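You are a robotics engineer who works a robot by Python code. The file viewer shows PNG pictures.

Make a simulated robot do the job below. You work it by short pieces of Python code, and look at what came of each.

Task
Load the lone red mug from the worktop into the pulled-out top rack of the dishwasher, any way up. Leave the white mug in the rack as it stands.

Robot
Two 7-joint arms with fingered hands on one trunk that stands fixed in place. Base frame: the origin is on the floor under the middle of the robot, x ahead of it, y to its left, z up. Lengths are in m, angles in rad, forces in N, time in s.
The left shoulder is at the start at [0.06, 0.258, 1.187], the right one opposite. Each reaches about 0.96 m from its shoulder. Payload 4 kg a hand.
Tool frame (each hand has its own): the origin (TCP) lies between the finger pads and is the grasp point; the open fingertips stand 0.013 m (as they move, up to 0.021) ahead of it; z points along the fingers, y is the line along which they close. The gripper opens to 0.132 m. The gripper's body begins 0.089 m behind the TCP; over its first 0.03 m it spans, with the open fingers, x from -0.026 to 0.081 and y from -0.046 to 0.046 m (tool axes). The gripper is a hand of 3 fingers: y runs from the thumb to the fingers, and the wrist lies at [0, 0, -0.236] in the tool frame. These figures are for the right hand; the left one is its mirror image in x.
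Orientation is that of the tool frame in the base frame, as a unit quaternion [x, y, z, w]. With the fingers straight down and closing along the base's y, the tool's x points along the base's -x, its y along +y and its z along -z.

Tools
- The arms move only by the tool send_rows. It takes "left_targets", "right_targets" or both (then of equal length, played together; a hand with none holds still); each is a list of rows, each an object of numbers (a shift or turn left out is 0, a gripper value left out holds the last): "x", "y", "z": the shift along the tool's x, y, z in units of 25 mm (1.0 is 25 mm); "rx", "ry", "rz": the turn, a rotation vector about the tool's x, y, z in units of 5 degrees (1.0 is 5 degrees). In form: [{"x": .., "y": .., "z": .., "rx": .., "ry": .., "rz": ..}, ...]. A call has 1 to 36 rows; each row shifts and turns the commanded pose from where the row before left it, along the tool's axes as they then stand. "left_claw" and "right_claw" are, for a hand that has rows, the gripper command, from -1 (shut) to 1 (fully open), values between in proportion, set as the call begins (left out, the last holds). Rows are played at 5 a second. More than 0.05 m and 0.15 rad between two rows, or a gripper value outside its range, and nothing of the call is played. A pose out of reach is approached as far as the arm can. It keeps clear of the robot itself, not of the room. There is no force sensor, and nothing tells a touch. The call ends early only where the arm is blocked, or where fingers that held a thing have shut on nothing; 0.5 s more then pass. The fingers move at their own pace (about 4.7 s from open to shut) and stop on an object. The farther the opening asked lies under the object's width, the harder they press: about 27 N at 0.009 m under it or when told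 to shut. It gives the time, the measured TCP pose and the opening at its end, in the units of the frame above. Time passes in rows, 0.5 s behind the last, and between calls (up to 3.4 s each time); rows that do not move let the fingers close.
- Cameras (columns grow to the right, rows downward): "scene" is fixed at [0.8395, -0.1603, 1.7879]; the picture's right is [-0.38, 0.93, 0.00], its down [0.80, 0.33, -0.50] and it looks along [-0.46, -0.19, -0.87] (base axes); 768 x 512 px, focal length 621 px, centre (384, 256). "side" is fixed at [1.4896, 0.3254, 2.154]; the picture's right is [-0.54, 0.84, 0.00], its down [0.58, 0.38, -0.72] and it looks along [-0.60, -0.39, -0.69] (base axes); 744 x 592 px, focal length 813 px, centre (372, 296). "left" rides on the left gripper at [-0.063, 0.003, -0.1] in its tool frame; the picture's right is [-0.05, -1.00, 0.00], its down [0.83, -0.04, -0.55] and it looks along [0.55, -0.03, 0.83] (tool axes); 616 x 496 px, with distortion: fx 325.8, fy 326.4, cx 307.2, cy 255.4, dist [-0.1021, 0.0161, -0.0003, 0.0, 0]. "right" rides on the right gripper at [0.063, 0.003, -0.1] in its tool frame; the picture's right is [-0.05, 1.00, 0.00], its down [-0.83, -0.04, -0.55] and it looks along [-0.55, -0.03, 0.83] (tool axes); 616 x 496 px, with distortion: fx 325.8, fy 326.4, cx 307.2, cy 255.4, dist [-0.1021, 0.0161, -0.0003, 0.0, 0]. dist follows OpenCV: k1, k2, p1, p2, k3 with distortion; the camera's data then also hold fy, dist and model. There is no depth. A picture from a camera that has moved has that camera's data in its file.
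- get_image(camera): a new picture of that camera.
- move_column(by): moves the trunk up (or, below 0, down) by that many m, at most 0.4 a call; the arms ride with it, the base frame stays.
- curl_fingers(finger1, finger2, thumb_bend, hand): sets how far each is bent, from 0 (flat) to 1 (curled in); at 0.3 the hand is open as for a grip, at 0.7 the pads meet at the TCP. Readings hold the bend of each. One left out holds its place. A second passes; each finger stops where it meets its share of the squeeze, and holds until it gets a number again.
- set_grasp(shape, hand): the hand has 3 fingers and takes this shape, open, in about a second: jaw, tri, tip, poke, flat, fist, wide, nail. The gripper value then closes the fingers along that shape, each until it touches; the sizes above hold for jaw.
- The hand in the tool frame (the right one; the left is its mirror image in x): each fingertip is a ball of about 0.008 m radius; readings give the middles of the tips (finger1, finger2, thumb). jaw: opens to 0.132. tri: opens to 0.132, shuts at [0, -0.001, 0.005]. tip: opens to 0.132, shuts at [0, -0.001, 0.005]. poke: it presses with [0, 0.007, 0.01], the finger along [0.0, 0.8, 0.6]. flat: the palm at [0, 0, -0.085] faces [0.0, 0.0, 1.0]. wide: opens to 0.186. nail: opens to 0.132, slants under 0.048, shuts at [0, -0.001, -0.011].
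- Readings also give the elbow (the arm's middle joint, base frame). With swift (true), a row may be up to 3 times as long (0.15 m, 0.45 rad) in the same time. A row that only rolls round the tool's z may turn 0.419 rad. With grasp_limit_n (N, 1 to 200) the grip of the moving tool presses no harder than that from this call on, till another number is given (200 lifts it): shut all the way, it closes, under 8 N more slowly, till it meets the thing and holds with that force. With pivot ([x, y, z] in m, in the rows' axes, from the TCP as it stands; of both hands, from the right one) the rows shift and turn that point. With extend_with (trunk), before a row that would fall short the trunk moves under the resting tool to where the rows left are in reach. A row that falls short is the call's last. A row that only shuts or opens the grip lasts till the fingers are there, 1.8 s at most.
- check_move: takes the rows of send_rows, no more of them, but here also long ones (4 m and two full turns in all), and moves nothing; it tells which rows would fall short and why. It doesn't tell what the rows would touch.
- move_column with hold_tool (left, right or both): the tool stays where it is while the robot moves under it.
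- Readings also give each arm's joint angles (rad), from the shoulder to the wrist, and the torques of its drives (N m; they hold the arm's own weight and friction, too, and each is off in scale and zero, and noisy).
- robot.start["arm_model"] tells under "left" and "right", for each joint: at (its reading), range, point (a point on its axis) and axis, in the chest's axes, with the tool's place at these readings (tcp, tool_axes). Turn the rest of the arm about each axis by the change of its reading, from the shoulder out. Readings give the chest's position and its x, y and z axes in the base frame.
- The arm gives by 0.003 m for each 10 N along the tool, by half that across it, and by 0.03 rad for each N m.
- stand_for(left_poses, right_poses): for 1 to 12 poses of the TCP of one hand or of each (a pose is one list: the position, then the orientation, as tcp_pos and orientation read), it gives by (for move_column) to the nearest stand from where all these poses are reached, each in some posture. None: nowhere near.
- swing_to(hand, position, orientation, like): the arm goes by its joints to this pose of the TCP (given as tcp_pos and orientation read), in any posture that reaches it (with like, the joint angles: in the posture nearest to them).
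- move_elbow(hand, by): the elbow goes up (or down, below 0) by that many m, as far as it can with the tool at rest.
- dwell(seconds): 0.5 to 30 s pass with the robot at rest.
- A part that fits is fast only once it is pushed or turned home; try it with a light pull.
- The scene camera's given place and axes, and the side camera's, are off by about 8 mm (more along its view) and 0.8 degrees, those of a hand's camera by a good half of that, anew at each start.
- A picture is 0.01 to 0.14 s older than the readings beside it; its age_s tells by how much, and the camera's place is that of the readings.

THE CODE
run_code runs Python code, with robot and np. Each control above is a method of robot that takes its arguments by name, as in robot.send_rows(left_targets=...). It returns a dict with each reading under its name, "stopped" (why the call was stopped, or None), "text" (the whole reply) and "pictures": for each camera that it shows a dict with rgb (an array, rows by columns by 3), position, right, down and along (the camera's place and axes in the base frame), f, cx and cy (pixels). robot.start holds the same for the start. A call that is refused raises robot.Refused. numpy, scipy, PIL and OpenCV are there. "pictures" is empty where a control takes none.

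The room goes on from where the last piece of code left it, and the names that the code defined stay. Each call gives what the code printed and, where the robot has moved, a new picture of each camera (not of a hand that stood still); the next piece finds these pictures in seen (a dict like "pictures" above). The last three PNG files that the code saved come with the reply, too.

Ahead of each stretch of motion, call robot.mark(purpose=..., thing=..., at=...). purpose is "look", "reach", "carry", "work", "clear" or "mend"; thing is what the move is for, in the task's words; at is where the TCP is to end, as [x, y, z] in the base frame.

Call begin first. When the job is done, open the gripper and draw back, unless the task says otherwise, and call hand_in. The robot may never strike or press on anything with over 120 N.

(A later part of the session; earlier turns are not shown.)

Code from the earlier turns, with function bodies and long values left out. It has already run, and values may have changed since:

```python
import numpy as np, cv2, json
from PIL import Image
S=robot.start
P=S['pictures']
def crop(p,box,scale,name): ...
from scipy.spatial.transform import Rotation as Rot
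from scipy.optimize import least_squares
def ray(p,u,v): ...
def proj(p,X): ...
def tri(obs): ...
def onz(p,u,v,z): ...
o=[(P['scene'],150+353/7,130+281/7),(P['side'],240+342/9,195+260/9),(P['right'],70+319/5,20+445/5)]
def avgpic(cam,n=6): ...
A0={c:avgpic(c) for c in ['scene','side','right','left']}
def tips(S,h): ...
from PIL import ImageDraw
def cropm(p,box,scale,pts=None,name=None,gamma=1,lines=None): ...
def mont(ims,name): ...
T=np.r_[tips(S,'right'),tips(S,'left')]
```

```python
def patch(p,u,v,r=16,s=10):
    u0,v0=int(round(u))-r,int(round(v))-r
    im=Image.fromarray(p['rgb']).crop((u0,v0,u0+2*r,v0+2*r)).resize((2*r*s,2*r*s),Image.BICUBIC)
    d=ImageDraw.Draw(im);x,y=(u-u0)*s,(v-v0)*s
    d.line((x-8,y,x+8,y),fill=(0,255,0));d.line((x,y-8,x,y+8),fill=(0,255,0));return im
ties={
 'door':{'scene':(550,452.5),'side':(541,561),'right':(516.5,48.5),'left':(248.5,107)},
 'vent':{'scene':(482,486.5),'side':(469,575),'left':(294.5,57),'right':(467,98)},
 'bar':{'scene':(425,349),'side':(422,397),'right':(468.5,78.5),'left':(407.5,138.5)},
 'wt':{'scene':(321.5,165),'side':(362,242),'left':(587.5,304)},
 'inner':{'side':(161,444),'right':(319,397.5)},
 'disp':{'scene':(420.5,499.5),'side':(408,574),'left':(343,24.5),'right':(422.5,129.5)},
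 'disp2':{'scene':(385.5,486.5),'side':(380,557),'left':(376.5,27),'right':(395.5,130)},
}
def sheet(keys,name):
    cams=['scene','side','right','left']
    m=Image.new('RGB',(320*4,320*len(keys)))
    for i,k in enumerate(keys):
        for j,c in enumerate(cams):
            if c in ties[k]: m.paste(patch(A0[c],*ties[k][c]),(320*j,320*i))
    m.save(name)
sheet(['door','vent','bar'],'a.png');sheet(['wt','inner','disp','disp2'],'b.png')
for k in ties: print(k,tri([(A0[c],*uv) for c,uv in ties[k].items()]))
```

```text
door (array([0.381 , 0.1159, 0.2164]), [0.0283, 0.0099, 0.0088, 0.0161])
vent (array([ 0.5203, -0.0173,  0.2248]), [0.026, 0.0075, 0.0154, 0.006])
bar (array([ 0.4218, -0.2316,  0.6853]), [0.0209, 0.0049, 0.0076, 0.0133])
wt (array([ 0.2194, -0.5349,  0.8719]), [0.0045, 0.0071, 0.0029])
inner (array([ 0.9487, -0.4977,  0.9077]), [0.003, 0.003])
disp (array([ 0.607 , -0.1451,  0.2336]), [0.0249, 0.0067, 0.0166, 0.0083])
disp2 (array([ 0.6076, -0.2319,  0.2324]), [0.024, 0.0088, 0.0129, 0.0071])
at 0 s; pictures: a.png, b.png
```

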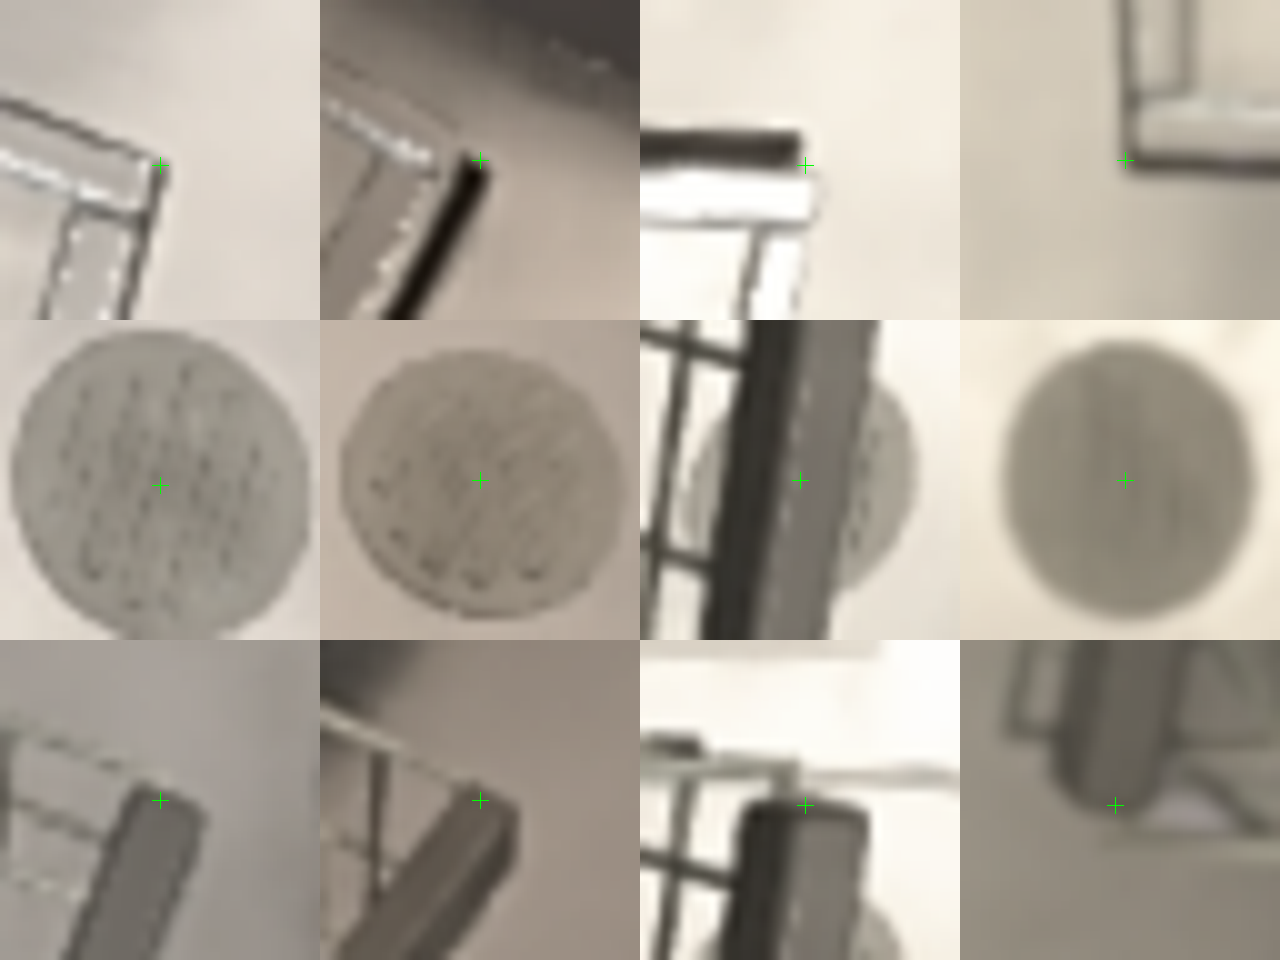

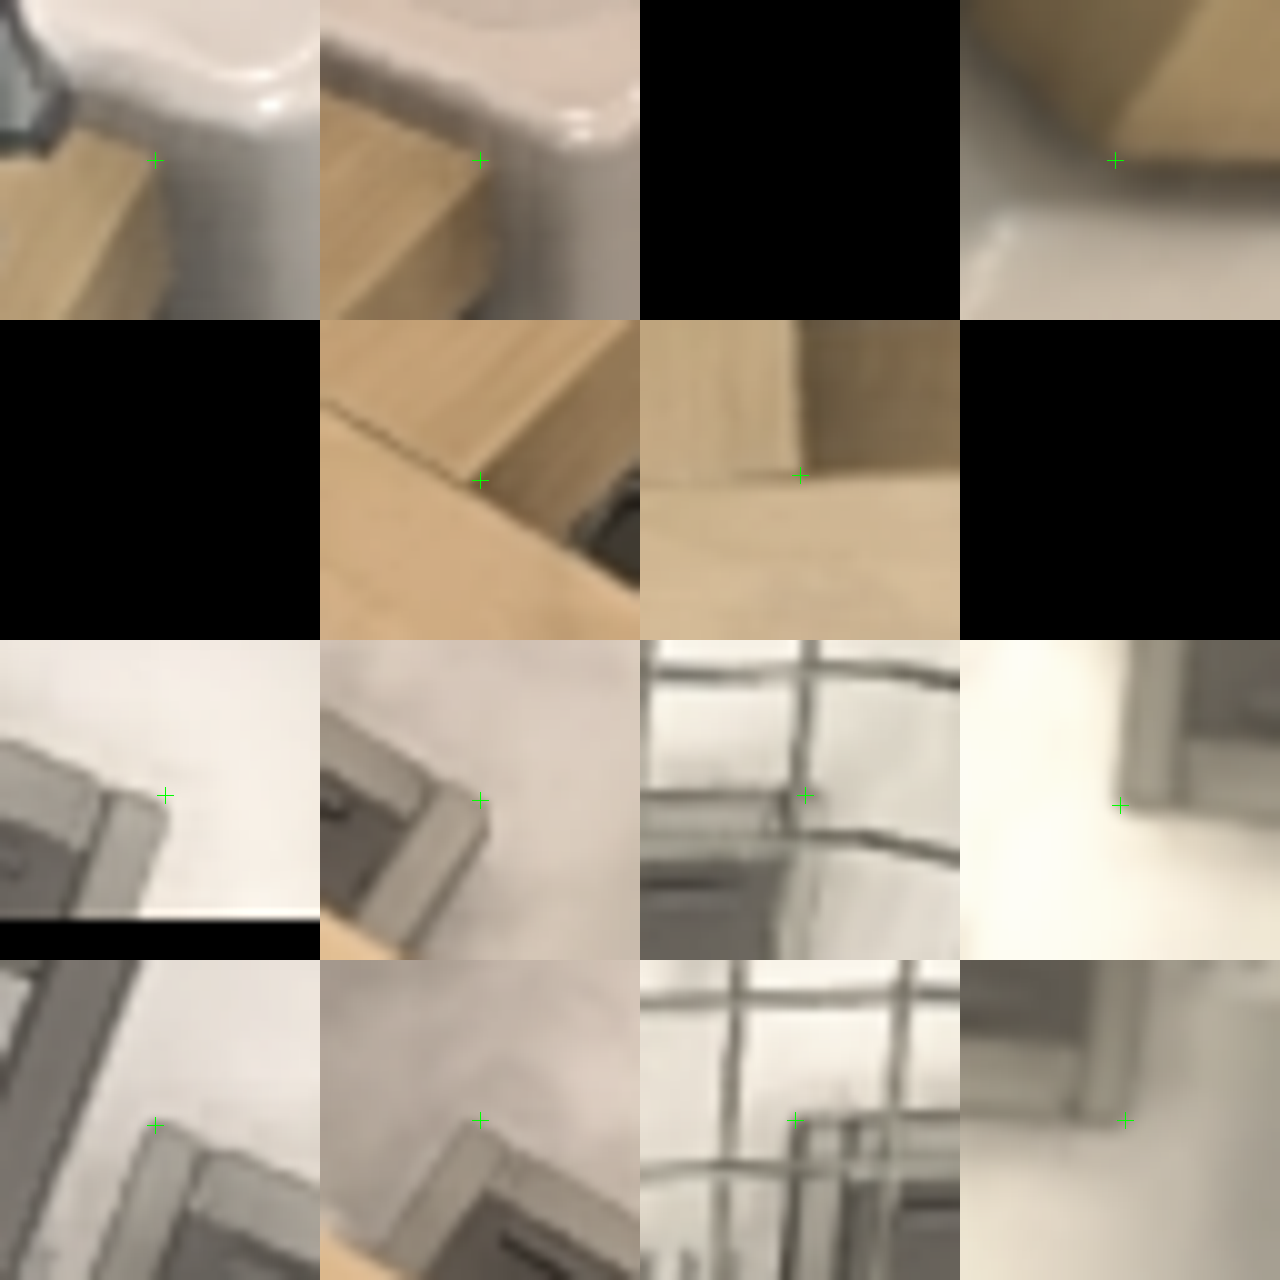

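```python
ties={
 'door':{'scene':(549.7,451.8),'side':(539.5,559.5),'right':(516.5,48.5),'left':(248.5,107.5)},
 'vent':{'scene':(482.2,486.7),'side':(469.3,575),'left':(294.7,56.9),'right':(467,98.5)},
 'bar':{'scene':(425.8,348.5),'side':(422.5,396.3),'right':(471,79),'left':(408.5,139)},
 'wt':{'scene':(321.2,164.8),'side':(362.5,242),'left':(587,304)},
 'inner':{'side':(159.8,444.2),'right':(319.3,397.4)},
 'disp':{'scene':(420.8,500.3),'side':(408.7,574.3),'left':(343.2,24.4),'right':(424,130.3)},
 'disp2':{'scene':(385.4,486),'side':(379.7,556.5),'left':(376.8,27.5),'right':(395.6,130.2)},
 'mug':{'scene':(150+353/7,130+281/7),'side':(240+342/9,195+260/9),'right':(70+319/5,20+445/5)},
 'white':{'scene':(130+373/4,270+602/4),'side':(160+473/5,320+516/5)},
}
ctrl=[('scene',2,(198.8,130.6),2),('scene',0,(307,159),1.2),('scene',1,(298.8,172.6),1.2),('scene',5,(522.6,286.6),2),('scene',3,(651.4,339),1.2),
('side',2,(284.6,183.75),1.3),('side',0,(348.25,204.75),.8),('side',1,(341.4,210.9),.8),('side',5,(467.25,283.75),1.3),('side',3,(541,319),.8),('side',4,(546.9,310.9),.8),
('right',2,(125.5,246),8),('right',0,(502.5,201.5),5),('right',1,(486.5,252.5),5),
('left',5,(473.5,252.5),8),('left',3,(101.5,210),5),('left',4,(117.5,259),5)]
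cams=['scene','side','right','left']
def corr(p,x):
    q=dict(p);M=np.c_[p['right'],p['down'],p['along']]
    q['position']=np.array(p['position'])+M@x[:3]
    M2=M@Rot.from_rotvec(x[3:]).as_matrix();q['right'],q['down'],q['along']=M2.T
    return q
keys=list(ties)
def res(x):
    C={c:corr(A0[c],x[6*i:6*i+6]) for i,c in enumerate(cams)};r=[]
    for i,c in enumerate(cams):
        s=1 if i<2 else .6
        r+=list(x[6*i:6*i+6]/(np.array([.006,.006,.012,.01,.01,.01])*s))
    X=x[24:].reshape(-1,3)
    for k,Xk in zip(keys,X):
        for c,uv in ties[k].items(): r+=list((proj(C[c],Xk)[0]-uv)/0.7)
    for c,i,uv,s in ctrl: r+=list((proj(C[c],T[i])[0]-uv)/s)
    r.append((X[keys.index('wt')][2]-X[keys.index('inner')][2])/.002)
    return np.array(r)
x0=np.r_[np.zeros(24),np.concatenate([tri([(A0[c],*uv) for c,uv in ties[k].items()])[0] for k in keys])]
sol=least_squares(res,x0,loss='soft_l1')
np.set_printoptions(precision=4,suppress=True,linewidth=150)
print(sol.x[:24].reshape(4,6));print(dict(zip(keys,sol.x[24:].reshape(-1,3))));print(res(sol.x).round(1))
CX={c:sol.x[6*i:6*i+6] for i,c in enumerate(cams)}
C0={c:corr(A0[c],CX[c]) for c in cams}
cov=np.linalg.inv(sol.jac.T@sol.jac);print(np.sqrt(np.diag(cov))[24:].reshape(-1,3))
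```

```text
[[ 0.0005  0.0079 -0.0108 -0.0058  0.0148  0.003 ]
 [-0.0011 -0.0029 -0.0025  0.0021  0.0007  0.0047]
 [-0.0041  0.0006 -0.0044 -0.0009  0.0073  0.0006]
 [ 0.0054 -0.0009 -0.0061 -0.0008  0.0074 -0.0014]]
{'door': array([0.3853, 0.1179, 0.2277]), 'vent': array([ 0.5255, -0.013 ,  0.2356]), 'bar': array([ 0.4266, -0.2263,  0.6983]), 'wt': array([ 0.2547, -0.5015,  0.9142]), 'inner': array([ 0.9469, -0.4994,  0.9141]), 'disp': array([ 0.6123, -0.1389,  0.2497]), 'disp2': array([ 0.6117, -0.2277,  0.2479]), 'mug': array([ 0.4041, -0.63  ,  1.0152]), 'white': array([ 0.6819, -0.5196,  0.6717])}
[ 0.1  1.3 -0.9 -0.6  1.5  0.3 -0.2 -0.5 -0.2  0.2  0.1  0.5 -1.1  0.2 -0.6 -0.2  1.2  0.1  1.5 -0.3 -0.8 -0.1  1.2 -0.2 -0.2  0.5  0.6 -0.3  0.2
 -0.7  0.7 -0.8  0.2 -0.3 -0.2  0.1 -0.3  0.3 -0.3  0.7  0.1 -0.2  0.8 -0.  -0.4  0.5 -0.   0.2 -0.2 -0.5  0.7  0.2  0.1 -0.4  0.1  0.  -0.1  0.1
 -0.2  0.6 -0.1 -0.1  0.3  0.1  0.5 -0.6  0.1 -0.4 -1.3  0.2 -0.4  0.2  0.5  0.2  0.3  0.3  0.1 -0.1 -0.2  0.1  0.2 -0.  -0.3 -0.   0.1 -0.1 -0.5
 -0.4 -0.5  0.7  0.9 -0.8 -0.   0.6  0.3 -0.1 -0.4 -0.1 -0.4  0.6  0.6 -0.5 -0.3  0.1 -0.  -0.4  0.2 -0.4  0.  -0.5  0.1 -0.   0.8  0.2  0.  -0.4
 -0.4  0.5  0. ]
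[[0.0039 0.003  0.0082]
 [0.0034 0.0027 0.0079]
 [0.0021 0.0016 0.0035]
 [0.0031 0.0023 0.0031]
 [0.0021 0.0026 0.0028]
 [0.0031 0.0027 0.0076]
 [0.0031 0.0029 0.0077]
 [0.0016 0.0022 0.0028]
 [0.0027 0.0032 0.0066]]
at 0 s; pictures: none, as the robot has not moved
```

```python
def circ(c,r,z,n=60):
    t=np.linspace(0,2*np.pi,n);return np.c_[c[0]+r*np.cos(t),c[1]+r*np.sin(t),np.full(n,z)]
mc=np.array([0.4041,-0.630])
prof=[(0.0265,1.015),(0.031,1.010),(0.036,0.985),(0.040,0.955),(0.041,0.915)]
L=[circ(mc,r,z) for r,z in prof]
mont([cropm(C0['scene'],(170,145,255,240),7,lines=L),cropm(C0['side'],(250,205,315,280),9,lines=L),cropm(C0['right'],(85,35,245,160),5,lines=L)],'a.png')
print('handle root',tri([(C0['scene'],150+432/7,130+447/7),(C0['side'],240+381/9,195+412/9),(C0['right'],70+560/5,20+556/5)]))
print('handle tip',tri([(C0['scene'],150+528/7,130+685/7),(C0['side'],240+420/9,195+650/9),(C0['right'],70+770/5,20+605/5)]))
def ortho(p,z,xr=(0.38,0.96),yr=(-0.62,-0.18),res=0.0005):
    xs=np.arange(xr[0],xr[1],res);ys=np.arange(yr[0],yr[1],res)
    Y,X=np.meshgrid(ys,xs)
    uv=proj(p,np.c_[X.ravel(),Y.ravel(),np.full(X.size,z)])-0.5
    return cv2.remap(p['rgb'],uv[:,0].reshape(X.shape).astype('f4'),uv[:,1].reshape(X.shape).astype('f4'),cv2.INTER_CUBIC)
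def ridge(im):
    g=cv2.cvtColor(im,cv2.COLOR_RGB2GRAY).astype('f4');m=cv2.medianBlur(g.astype('u1'),15).astype('f4');d=np.abs(g-m);d=np.minimum(d,25);return d-cv2.GaussianBlur(d,(0,0),15)
for z in np.arange(0.53,0.63,0.005):
    R={c:ridge(ortho(C0[c],z,(0.48,0.66),(-0.48,-0.28),0.001)) for c in cams}
    cc=lambda a,b:round(float(np.corrcoef(R[a].ravel(),R[b].ravel())[0,1]),2)
    print(round(z,3),cc('scene','right'),cc('side','right'),cc('left','right'),cc('scene','side'),cc('side','left'))
```

```text
handle root (array([ 0.4274, -0.6026,  0.9956]), [0.001, 0.0011, 0.0008])
handle tip (array([ 0.4498, -0.5795,  0.9444]), [0.0011, 0.0016, 0.0026])
0.53 -0.08 0.01 -0.1 -0.08 0.08
0.535 -0.11 -0.01 -0.12 -0.07 0.03
0.54 -0.1 -0.01 -0.07 -0.05 -0.02
0.545 -0.08 -0.06 -0.04 -0.03 -0.04
0.55 -0.08 -0.13 -0.04 -0.01 -0.03
0.555 -0.03 -0.15 -0.03 0.02 0.01
0.56 0.01 -0.1 -0.03 0.08 0.09
0.565 0.04 -0.01 0.06 0.14 0.16
0.57 0.11 0.09 0.16 0.18 0.25
0.575 0.19 0.28 0.32 0.25 0.31
0.58 0.28 0.34 0.23 0.26 0.4
0.585 0.14 0.11 0.12 0.13 0.2
0.59 0.06 -0.04 0.04 0.06 0.1
0.595 0.01 -0.16 0.04 0.01 -0.0
0.6 -0.06 -0.19 0.05 -0.02 -0.05
0.605 -0.08 -0.17 0.01 -0.06 -0.06
0.61 -0.06 -0.08 -0.05 -0.09 -0.06
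0.615 -0.05 0.03 -0.01 -0.1 -0.02
0.62 -0.02 0.16 0.03 -0.09 0.04
0.625 -0.02 0.14 0.09 -0.1 0.12
at 0 s; pictures: a.png
```

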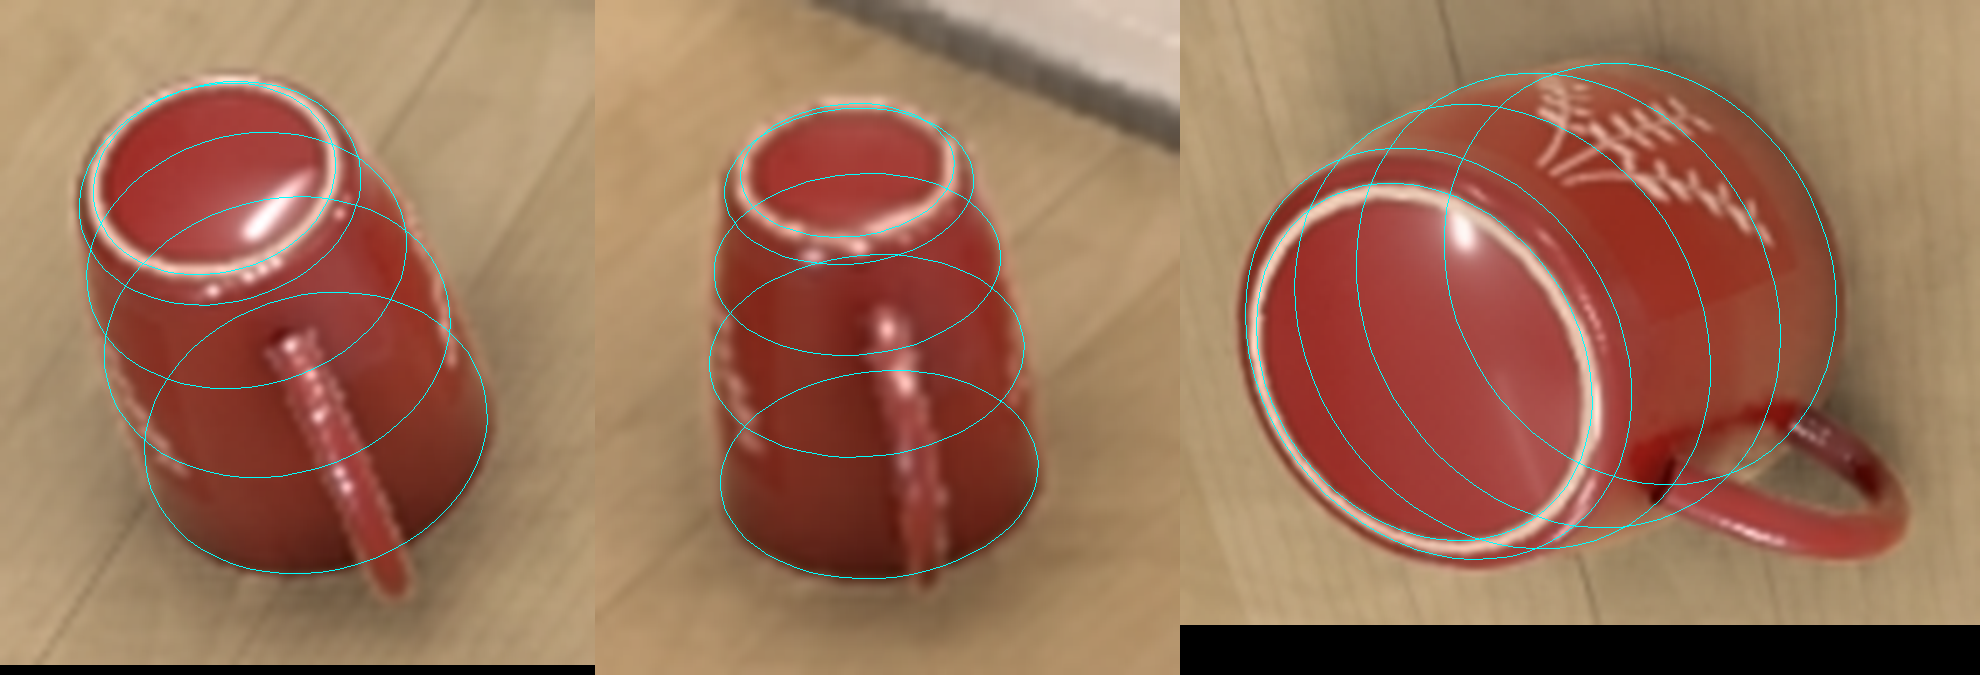

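```python
def orthoim(p,z,xr=(0.40,0.92),yr=(-0.60,-0.20),res=0.0005,lines=None):
    im=Image.fromarray(ortho(p,z,xr,yr,res));d=ImageDraw.Draw(im)
    for x in np.arange(np.ceil(xr[0]*20)/20,xr[1],0.05):
        v=(x-xr[0])/res;d.line((0,v,14,v),fill=(255,0,0));d.text((16,v),f'{x:.2f}',fill=(255,0,0))
        for y in np.arange(np.ceil(yr[0]*20)/20,yr[1],0.05):
            u=(y-yr[0])/res;d.ellipse((u-2,v-2,u+2,v+2),fill=(255,0,0))
    for y in np.arange(np.ceil(yr[0]*20)/20,yr[1],0.05):
        u=(y-yr[0])/res;d.text((u,14),f'{y:.2f}',fill=(255,0,0))
    for L in lines or []: d.line([((q[1]-yr[0])/res,(q[0]-xr[0])/res) for q in L],fill=(0,255,255))
    return im
mont([orthoim(C0['scene'],0.578),orthoim(C0['side'],0.578)],'a.png')
mont([orthoim(C0['right'],0.578),orthoim(C0['left'],0.578)],'b.png')
```

```text
at 0 s; pictures: a.png, b.png
```

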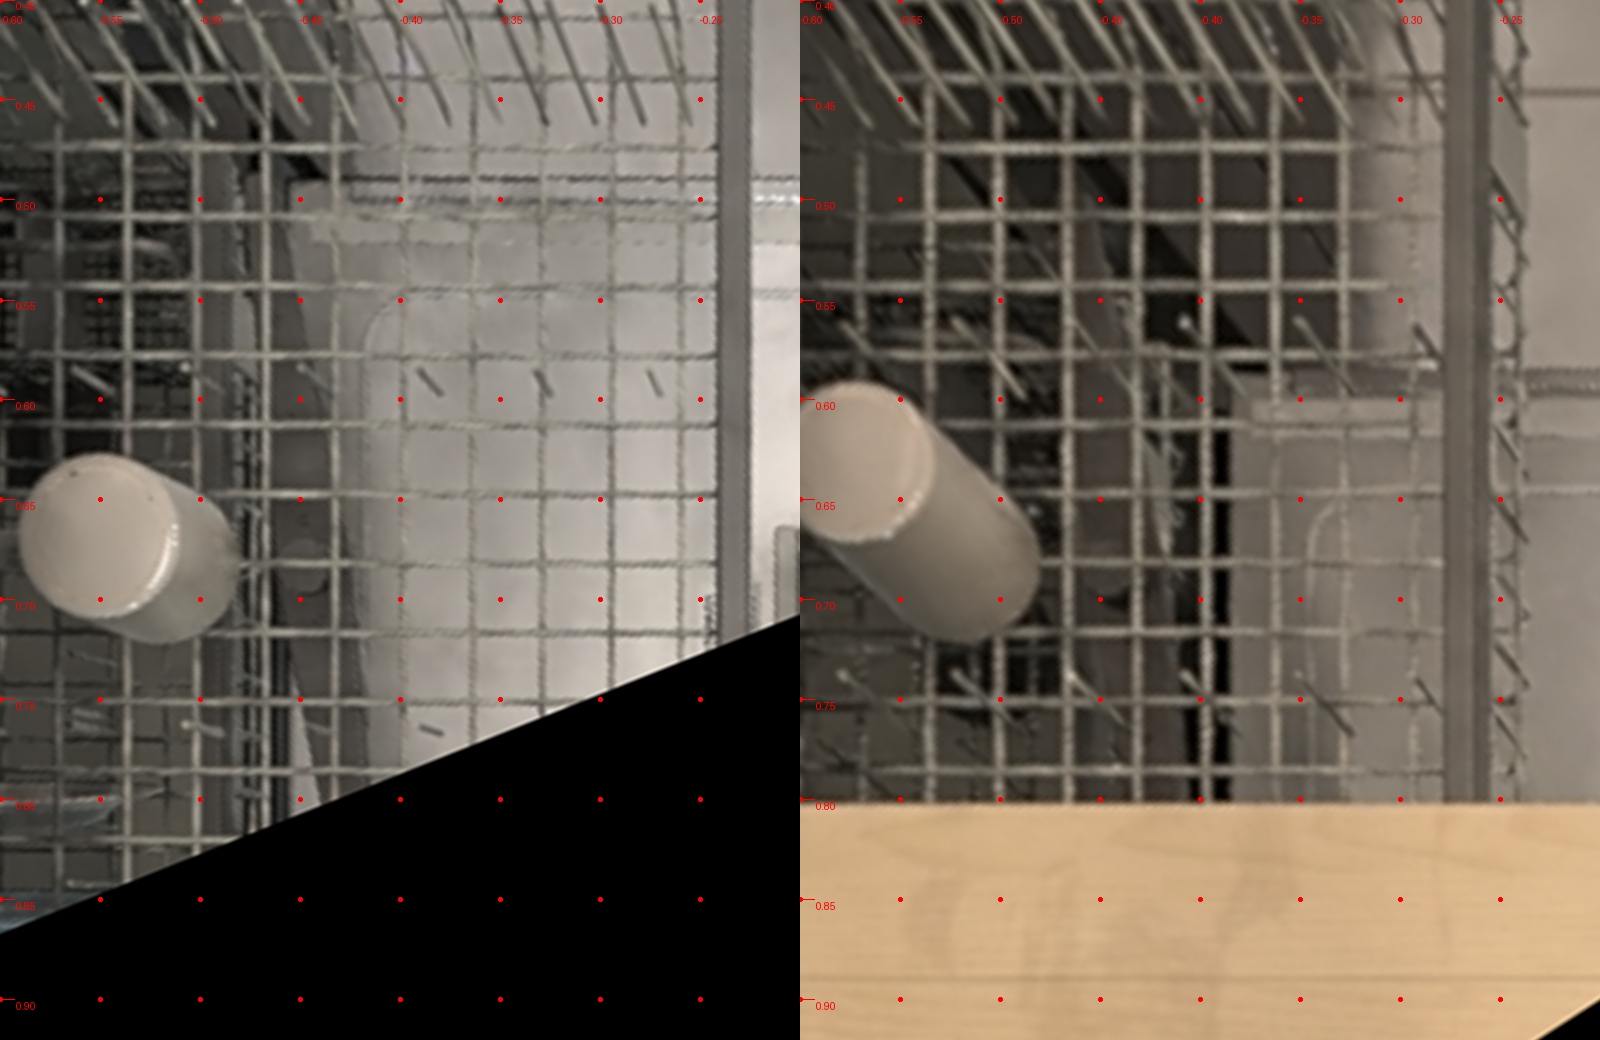

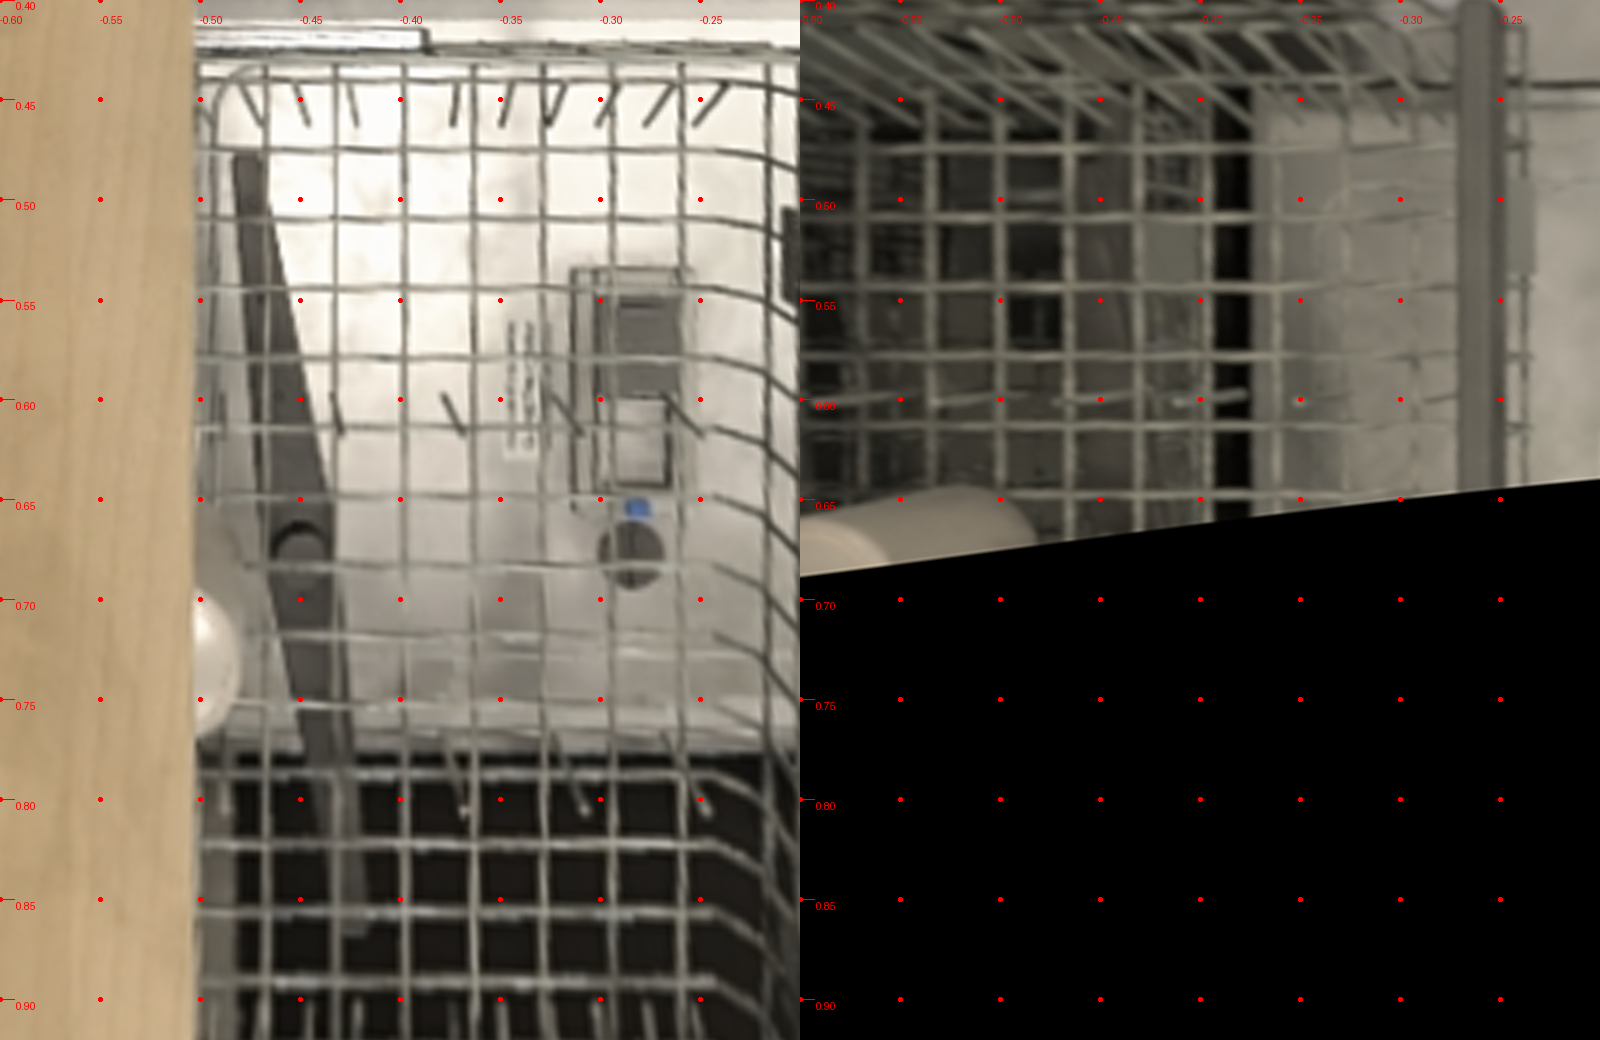

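```python
from scipy.spatial.transform import Slerp
from scipy.interpolate import splprep, splev
R0=Rot.from_quat([0,1,0,0])
def down(yaw): return Rot.from_euler('z',yaw,degrees=True)*R0
def torows(p,R,poses):
    rows=[];p=np.array(p,float)
    for q,Q in poses:
        d=R.inv().apply(np.array(q)-p)/0.025;w=np.degrees((R.inv()*Q).as_rotvec())/5
        rows.append(dict(zip(['x','y','z','rx','ry','rz'],map(float,np.r_[d,w]))));p,R=np.array(q,float),Q
    return rows
cur=S
def pose(): return np.array(cur['right_tcp_pos']),Rot.from_quat(cur['right_orientation'])
for name,(px,py,yaw) in {'near':(0.533,-0.36,15),'near0':(0.533,-0.3515,0),'mid':(0.675,-0.363,35)}.items():
    way=[((0.404,-0.63,1.06),down(45)),((0.404,-0.63,0.968),down(45)),((0.404,-0.63,1.03),down(45)),((px,py,1.03),down(yaw)),((px,py,0.8),down(yaw)),((px,py,0.632),down(yaw))]
    r=robot.check_move(right_targets=torows(*pose(),way));print(name,r['text'])
```

```text
near every row is in reach
right fingertips at the last pose, as now bent (base frame): [[0.502, -0.29, 0.629], [0.526, -0.284, 0.629], [0.553, -0.431, 0.63]]
near0 every row is in reach
right fingertips at the last pose, as now bent (base frame): [[0.521, -0.276, 0.629], [0.545, -0.276, 0.629], [0.533, -0.425, 0.63]]
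mid every row is in reach
right fingertips at the last pose, as now bent (base frame): [[0.623, -0.307, 0.629], [0.642, -0.294, 0.629], [0.718, -0.422, 0.631]]
at 0 s; pictures: scene, side
```

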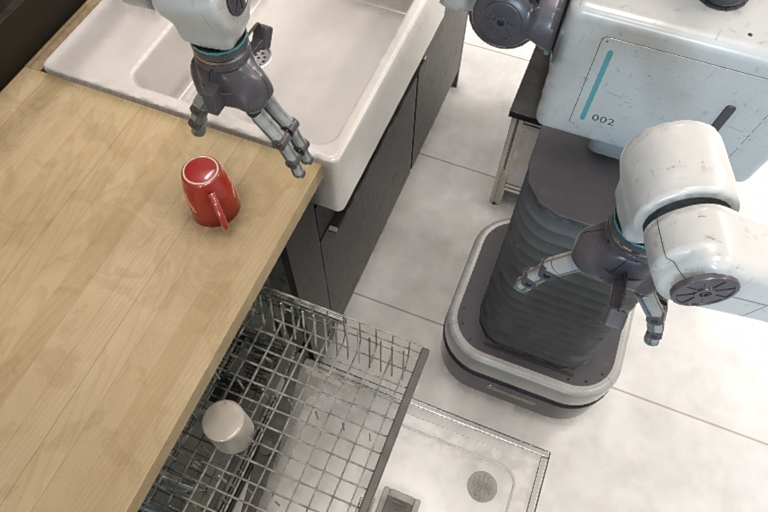

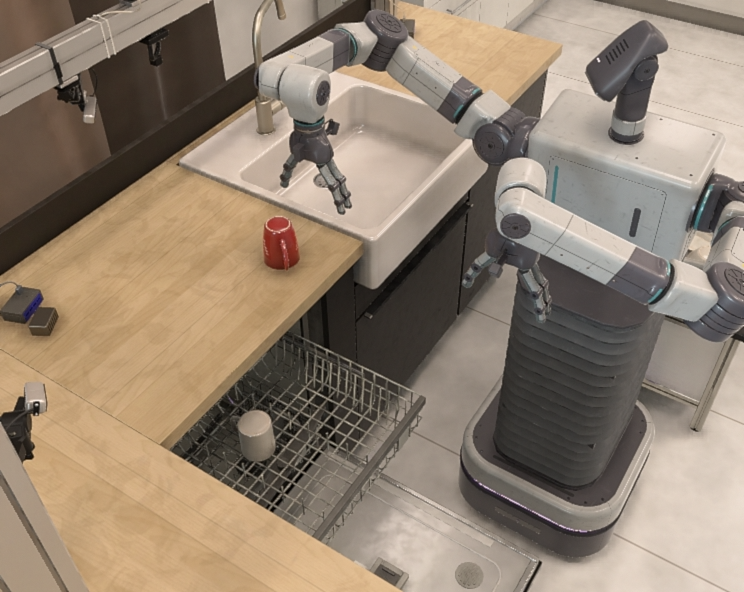

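```python
fb=onz(C0['side'],265,130,0.93);print(fb)
o,d=ray(C0['side'],281,18);print(o+d*(fb[0]-o[0])/d[0])
def path(pts,R1,R2,n,rot_span=(0,1),k=None):
    pts=np.array(pts,float)
    # Bezier through control points, eased by arc length
    from math import comb
    m=len(pts)-1;t=np.linspace(0,1,400)
    B=sum(comb(m,i)*((t**i)*(1-t)**(m-i))[:,None]*pts[i] for i in range(m+1))
    return along(B,R1,R2,n,rot_span)
def along(B,R1,R2,n,rot_span=(0,1),ramp=0.3):
    s=np.r_[0,np.cumsum(np.linalg.norm(np.diff(B,axis=0),axis=1))];s/=s[-1]
    tt=(np.arange(n)+.5)/n;v=np.sin(np.pi/2*np.minimum(1,np.minimum(tt,1-tt)/ramp));u=np.cumsum(v)/v.sum()
    sl=Slerp([0,1],Rot.concatenate([R1,R2]))
    return [(np.array([np.interp(a,s,B[:,j]) for j in range(3)]),sl(float(np.clip((a-rot_span[0])/(rot_span[1]-rot_span[0]),0,1)))) for a in u]
def show(r):
    for k in ['stopped','time_s','right_tcp_pos','right_orientation','right_opening','right_bend','right_fingertips','right_joint angles','right_joint torques','right_elbow','chest position']: print(k,r.get(k))
p,R=pose()
way1=path([p,(0.404,-0.63,1.15),(0.404,-0.63,1.05)],R,down(45),11,(0,0.95))
for q,rw in zip(way1,torows(p,R,way1)): print(q[0],np.round(list(rw.values()),2))
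```

```text
[ 0.0121 -0.986   0.93  ]
[ 0.0121 -0.8952  1.2771]
[ 0.4348 -0.5024  1.17  ] [ 0.05 -0.21  0.03  0.   -0.   -0.26]
[ 0.4313 -0.517   1.1672] [ 0.15 -0.58  0.11  0.   -0.   -0.72]
[ 0.4264 -0.5374  1.1618] [ 0.26 -0.8   0.21  0.   -0.   -1.02]
[ 0.4212 -0.5588  1.154 ] [ 0.35 -0.81  0.31  0.   -0.   -1.1 ]
[ 0.4163 -0.5791  1.1435] [ 0.4  -0.73  0.42  0.   -0.   -1.1 ]
[ 0.4119 -0.5974  1.1297] [ 0.43 -0.62  0.55  0.   -0.   -1.1 ]
[ 0.4082 -0.6124  1.1123] [ 0.4  -0.48  0.7   0.   -0.   -1.1 ]
[ 0.4057 -0.623   1.0917] [ 0.31 -0.31  0.82  0.   -0.   -1.1 ]
[ 0.4044 -0.6284  1.0707] [ 0.17 -0.14  0.84  0.   -0.   -1.02]
[ 0.404  -0.6299  1.0555] [ 0.05 -0.03  0.61  0.   -0.   -0.5 ]
[ 0.404 -0.63   1.05 ] [ 0.   -0.    0.22  0.    0.    0.  ]
at 0 s; pictures: none, as the robot has not moved
```

```python
robot.mark(purpose="reach",thing="red mug",at=[0.404,-0.630,0.968])
cur=robot.send_rows(right_targets=torows(*pose(),way1));show(cur)
```

```text
stopped None
time_s 3.4
right_tcp_pos [0.4024, -0.6275, 1.0519]
right_orientation [-0.384, 0.923, -0.002, 0.001]
right_opening 0.1314
right_bend [0.3, 0.3, 0.3]
right_fingertips [[0.0122, 0.0738, 0.0045], [-0.0125, 0.0741, 0.0051], [0.0005, -0.075, 0.0041]]
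right_joint angles [0.723, 1.929, -0.613, 1.567, -1.276, 1.555, 0.578]
right_joint torques [6.56, 14.97, 9.41, -2.2, 1.13, -0.12, 0.11]
right_elbow [0.0264, -0.5827, 1.2883]
chest position [0.0244, -0.0028, 1.1916]
at 3 s; pictures: scene, right, side
```

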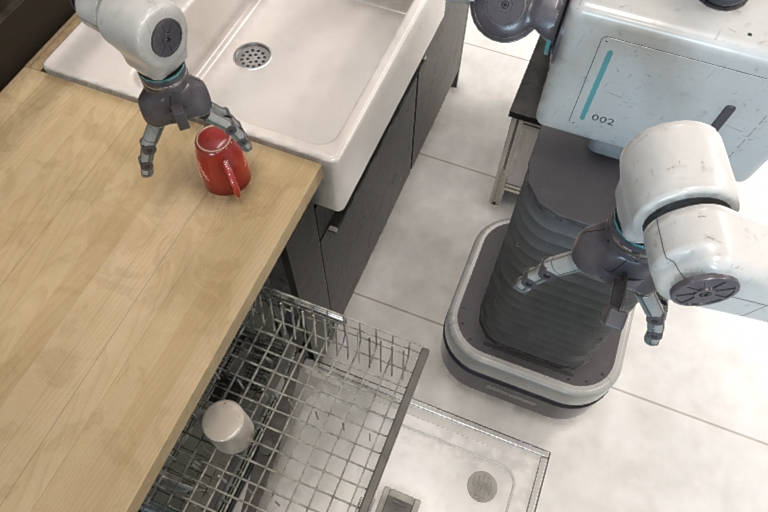

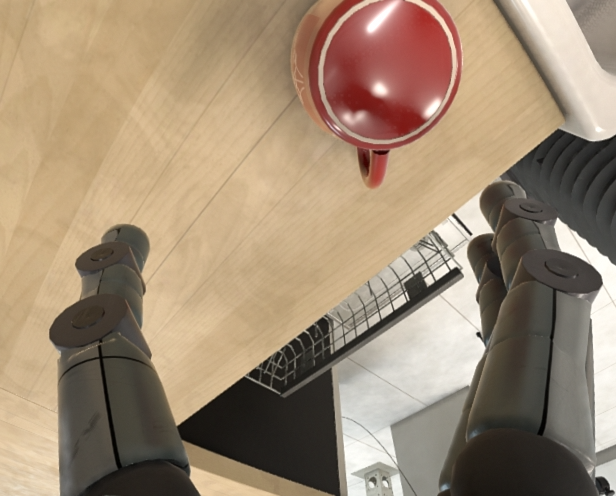

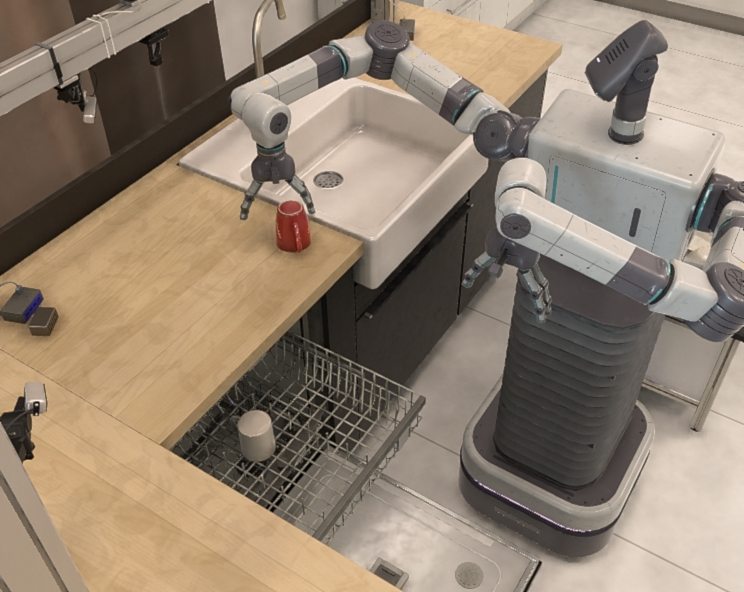

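```python
first={c:seen[c] for c in ['scene','side','right']}
A1={c:avgpic(c,3) for c in ['scene','side','right']}
C1={c:corr(A1[c],CX[c]) for c in A1}
def redc(p):
    a=p['rgb'].astype(int);m=(a[...,0]>1.8*a[...,1])&(a[...,0]>70);v,u=np.nonzero(m);return round(u.mean(),1),round(v.mean(),1),len(u)
for c in A1: print(c,redc(A0[c]),redc(first[c]),redc(A1[c]))
X,e=tri([(C1['scene'],212,139),(C1['side'],290.5,208),(C1['right'],388,70)]);print(X,e)
prof=[(0.027,1.015),(0.032,1.010),(0.037,0.985),(0.041,0.955),(0.042,0.915)]
L=[circ(X,r,z) for r,z in prof]
mont([cropm(C1['scene'],(180,110,265,205),7,lines=L),cropm(C1['side'],(260,190,325,265),9,lines=L),cropm(C1['right'],(270,0,490,210),3,lines=L)],'a.png')
```

```text
scene (np.float64(210.0), np.float64(194.2), 2434) (np.float64(221.9), np.float64(163.8), 2292) (np.float64(221.9), np.float64(163.8), 2298)
side (np.float64(280.1), np.float64(244.9), 1326) (np.float64(292.1), np.float64(228.4), 1269) (np.float64(292.1), np.float64(228.4), 1269)
right (np.float64(158.8), np.float64(101.7), 7350) (np.float64(385.3), np.float64(73.2), 12443) (np.float64(385.3), np.float64(73.2), 12457)
[ 0.3414 -0.6441  1.0136] [0.0014, 0.0014, 0.0001]
at 3 s; pictures: a.png
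```

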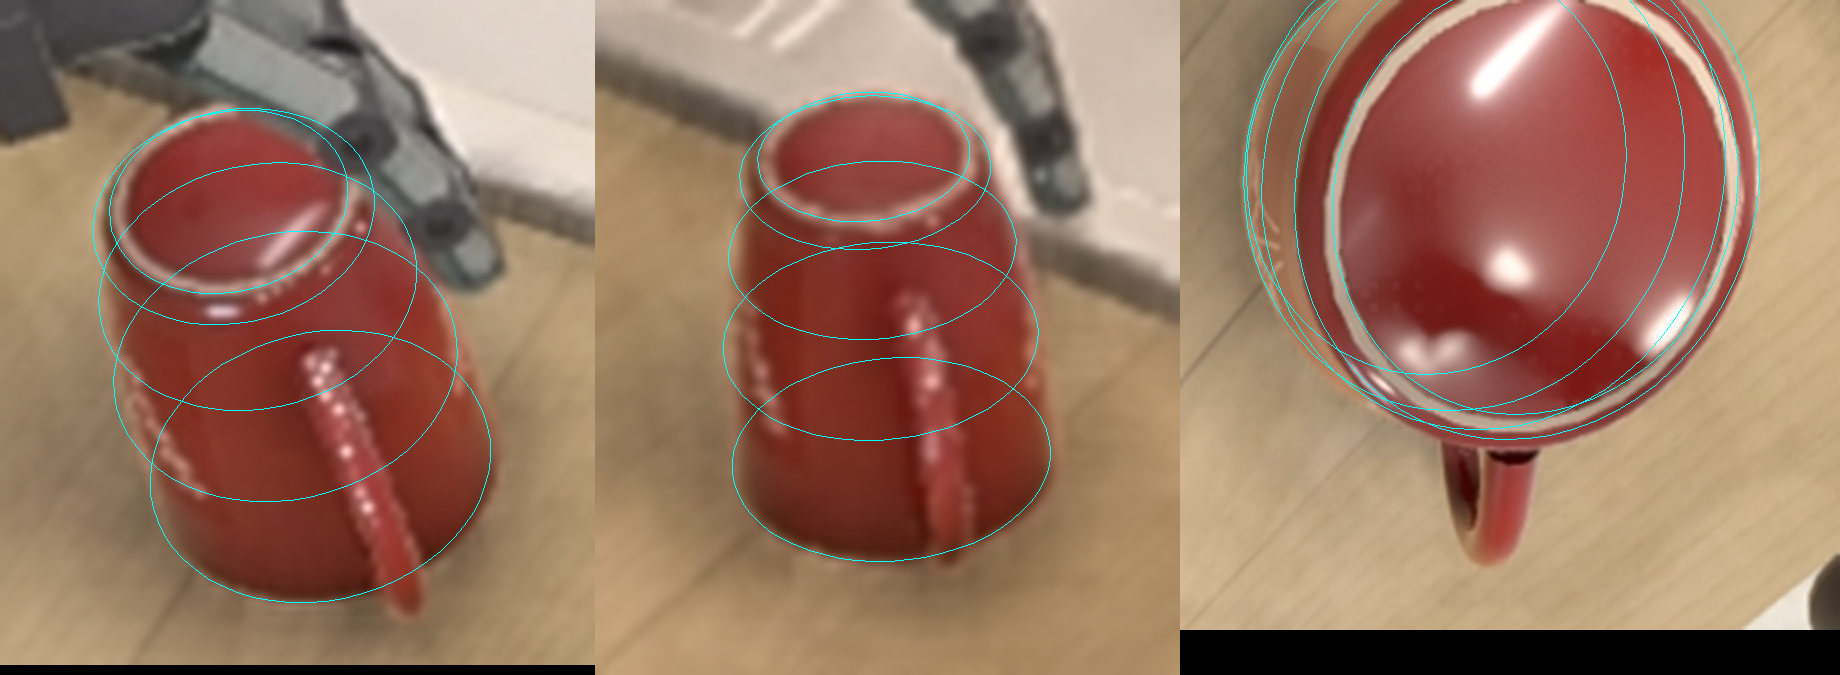

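```python
def tcp_from_cam(pic,R): return np.array(pic['position'])-R.apply([0.063,0.003,-0.1])
print(tcp_from_cam(A0['right'],R0),S['right_tcp_pos'])
print(tcp_from_cam(A1['right'],pose()[1]),pose()[0],way1[-1][0])
cmd=(np.array([0.4035,-0.6285,1.0515]),down(45))
g=np.array([0.342,-0.6435,0.968])
way2=path([cmd[0],(g[0],g[1],1.055),(g[0],g[1],1.055),(g[0],g[1],1.04),g],cmd[1],down(45),10)
for q in way2: print(q[0],down(45).inv().apply(np.r_[g[:2],1.015]-q[0]))
print(robot.check_move(right_targets=torows(*cmd,way2))['text'])
```

```text
[ 0.437 -0.495  1.173] [0.4361, -0.4971, 1.1709]
[ 0.4033 -0.6271  1.0548] [ 0.4024 -0.6275  1.0519] [ 0.404 -0.63   1.05 ]
[ 0.399  -0.6296  1.0518] [0.0502 0.0305 0.0368]
[ 0.3868 -0.6326  1.0524] [0.0394 0.024  0.0374]
[ 0.3702 -0.6366  1.053 ] [0.0248 0.0151 0.038 ]
[ 0.353  -0.6408  1.0514] [0.0097 0.0059 0.0364]
[ 0.3435 -0.6431  1.0379] [0.0013 0.0008 0.0229]
[ 0.3422 -0.6434  1.0201] [0.0002 0.0001 0.0051]
[ 0.342  -0.6435  1.0024] [ 0.      0.     -0.0126]
[ 0.342  -0.6435  0.9852] [ 0.      0.     -0.0298]
[ 0.342  -0.6435  0.9726] [ 0.      0.     -0.0424]
[ 0.342  -0.6435  0.968 ] [ 0.     0.    -0.047]
every row is in reach
right fingertips at the last pose, as now bent (base frame): [[0.281, -0.6, 0.963], [0.298, -0.583, 0.963], [0.395, -0.696, 0.965]]
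at 3 s; pictures: scene, side
```

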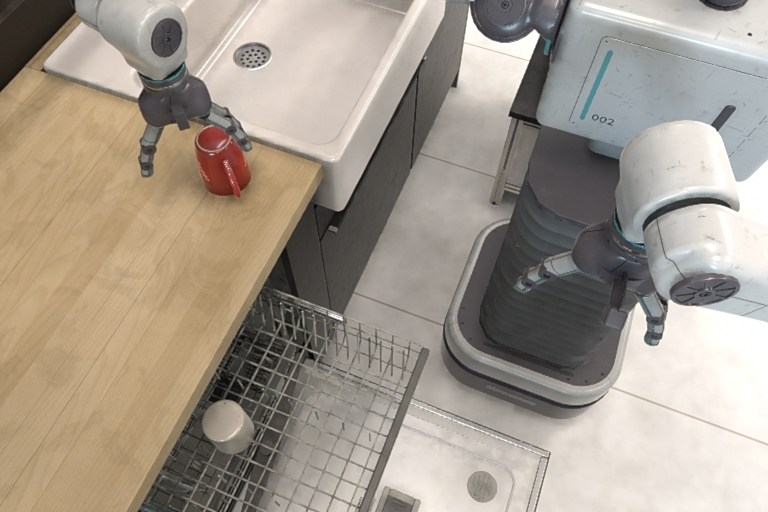

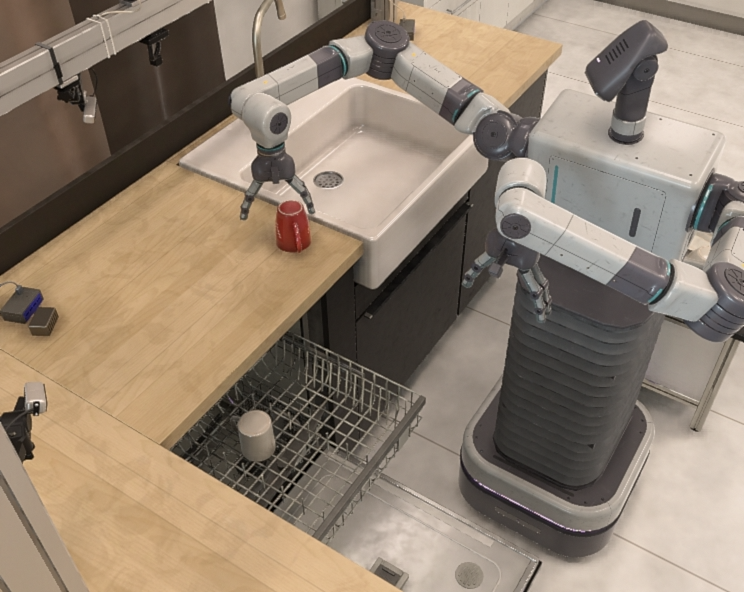

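```python
robot.mark(purpose="reach",thing="red mug",at=[float(v) for v in g])
cur=robot.send_rows(right_targets=torows(*cmd,way2));show(cur);cmd=way2[-1]
```

```text
stopped None
time_s 6.5
right_tcp_pos [0.3412, -0.6428, 0.9685]
right_orientation [-0.384, 0.923, -0.002, 0.001]
right_opening 0.1314
right_bend [0.3, 0.3, 0.3]
right_fingertips [[0.0122, 0.0738, 0.0045], [-0.0125, 0.0741, 0.0051], [0.0005, -0.075, 0.0041]]
right_joint angles [0.853, 2.072, -1.019, 1.717, -1.225, 1.276, 0.492]
right_joint torques [3.79, 13.64, 8.79, -2.76, 1.17, -0.08, 0.04]
right_elbow [-0.018, -0.5708, 1.3036]
chest position [0.0243, -0.0029, 1.1916]
at 6 s; pictures: scene, right, side
```

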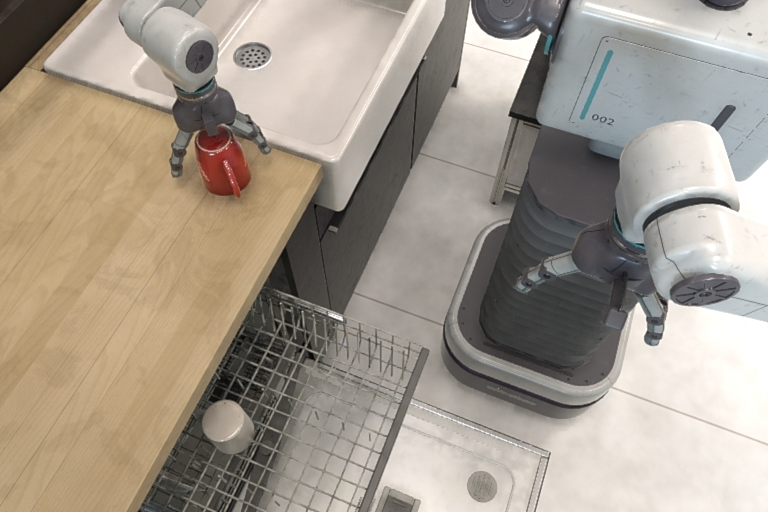

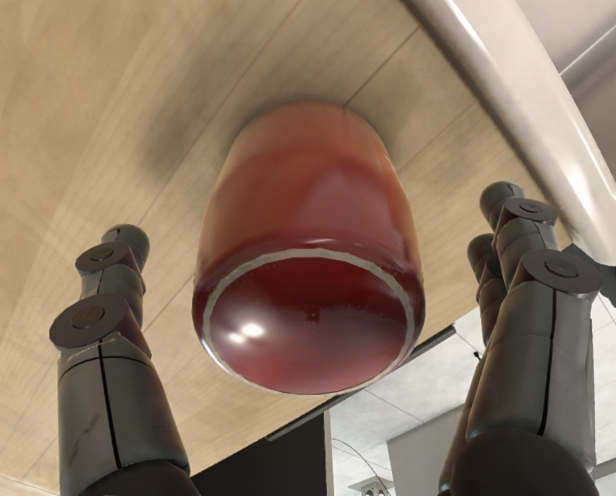

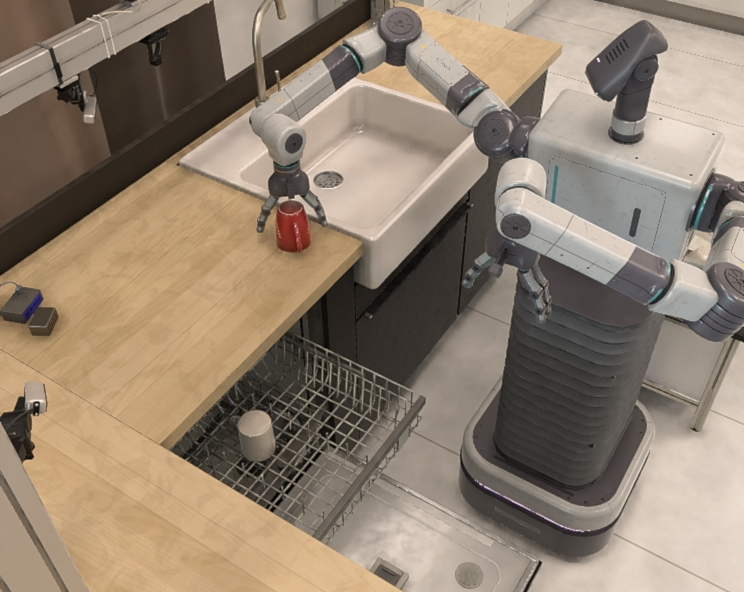

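```python
A2={c:seen[c] for c in ['scene','side','right']}
C2={c:corr(A2[c],CX[c]) for c in A2}
ring=[(207,322),(222,287),(260,262),(305,253),(360,262),(395,285),(411,320),(398,360),(360,388),(310,396),(255,386),(220,358)]
def fitring(p,ring,r=0.0275):
    def f(x): return [np.linalg.norm(onz(p,u,v,x[2])[:2]-x[:2])-r for u,v in ring]
    s=least_squares(f,np.r_[pose()[0]+[0,0,.045]]);return s.x,np.abs(s.fun).max()
print(fitring(C2['right'],ring),pose()[0])
L=[circ(g,r,z) for r,z in prof];T2=tips(cur,'right')
mont([cropm(C2['scene'],(160,100,280,205),6,T2,lines=L),cropm(C2['side'],(250,180,335,265),7,T2,lines=L),cropm(C2['right'],(0,0,616,496),1,T2,lines=L)],'a.png')
```

```text
(array([ 0.3463, -0.6432,  1.0121]), np.float64(0.0005535305881378856)) [ 0.3412 -0.6428  0.9685]
at 6 s; pictures: a.png
```

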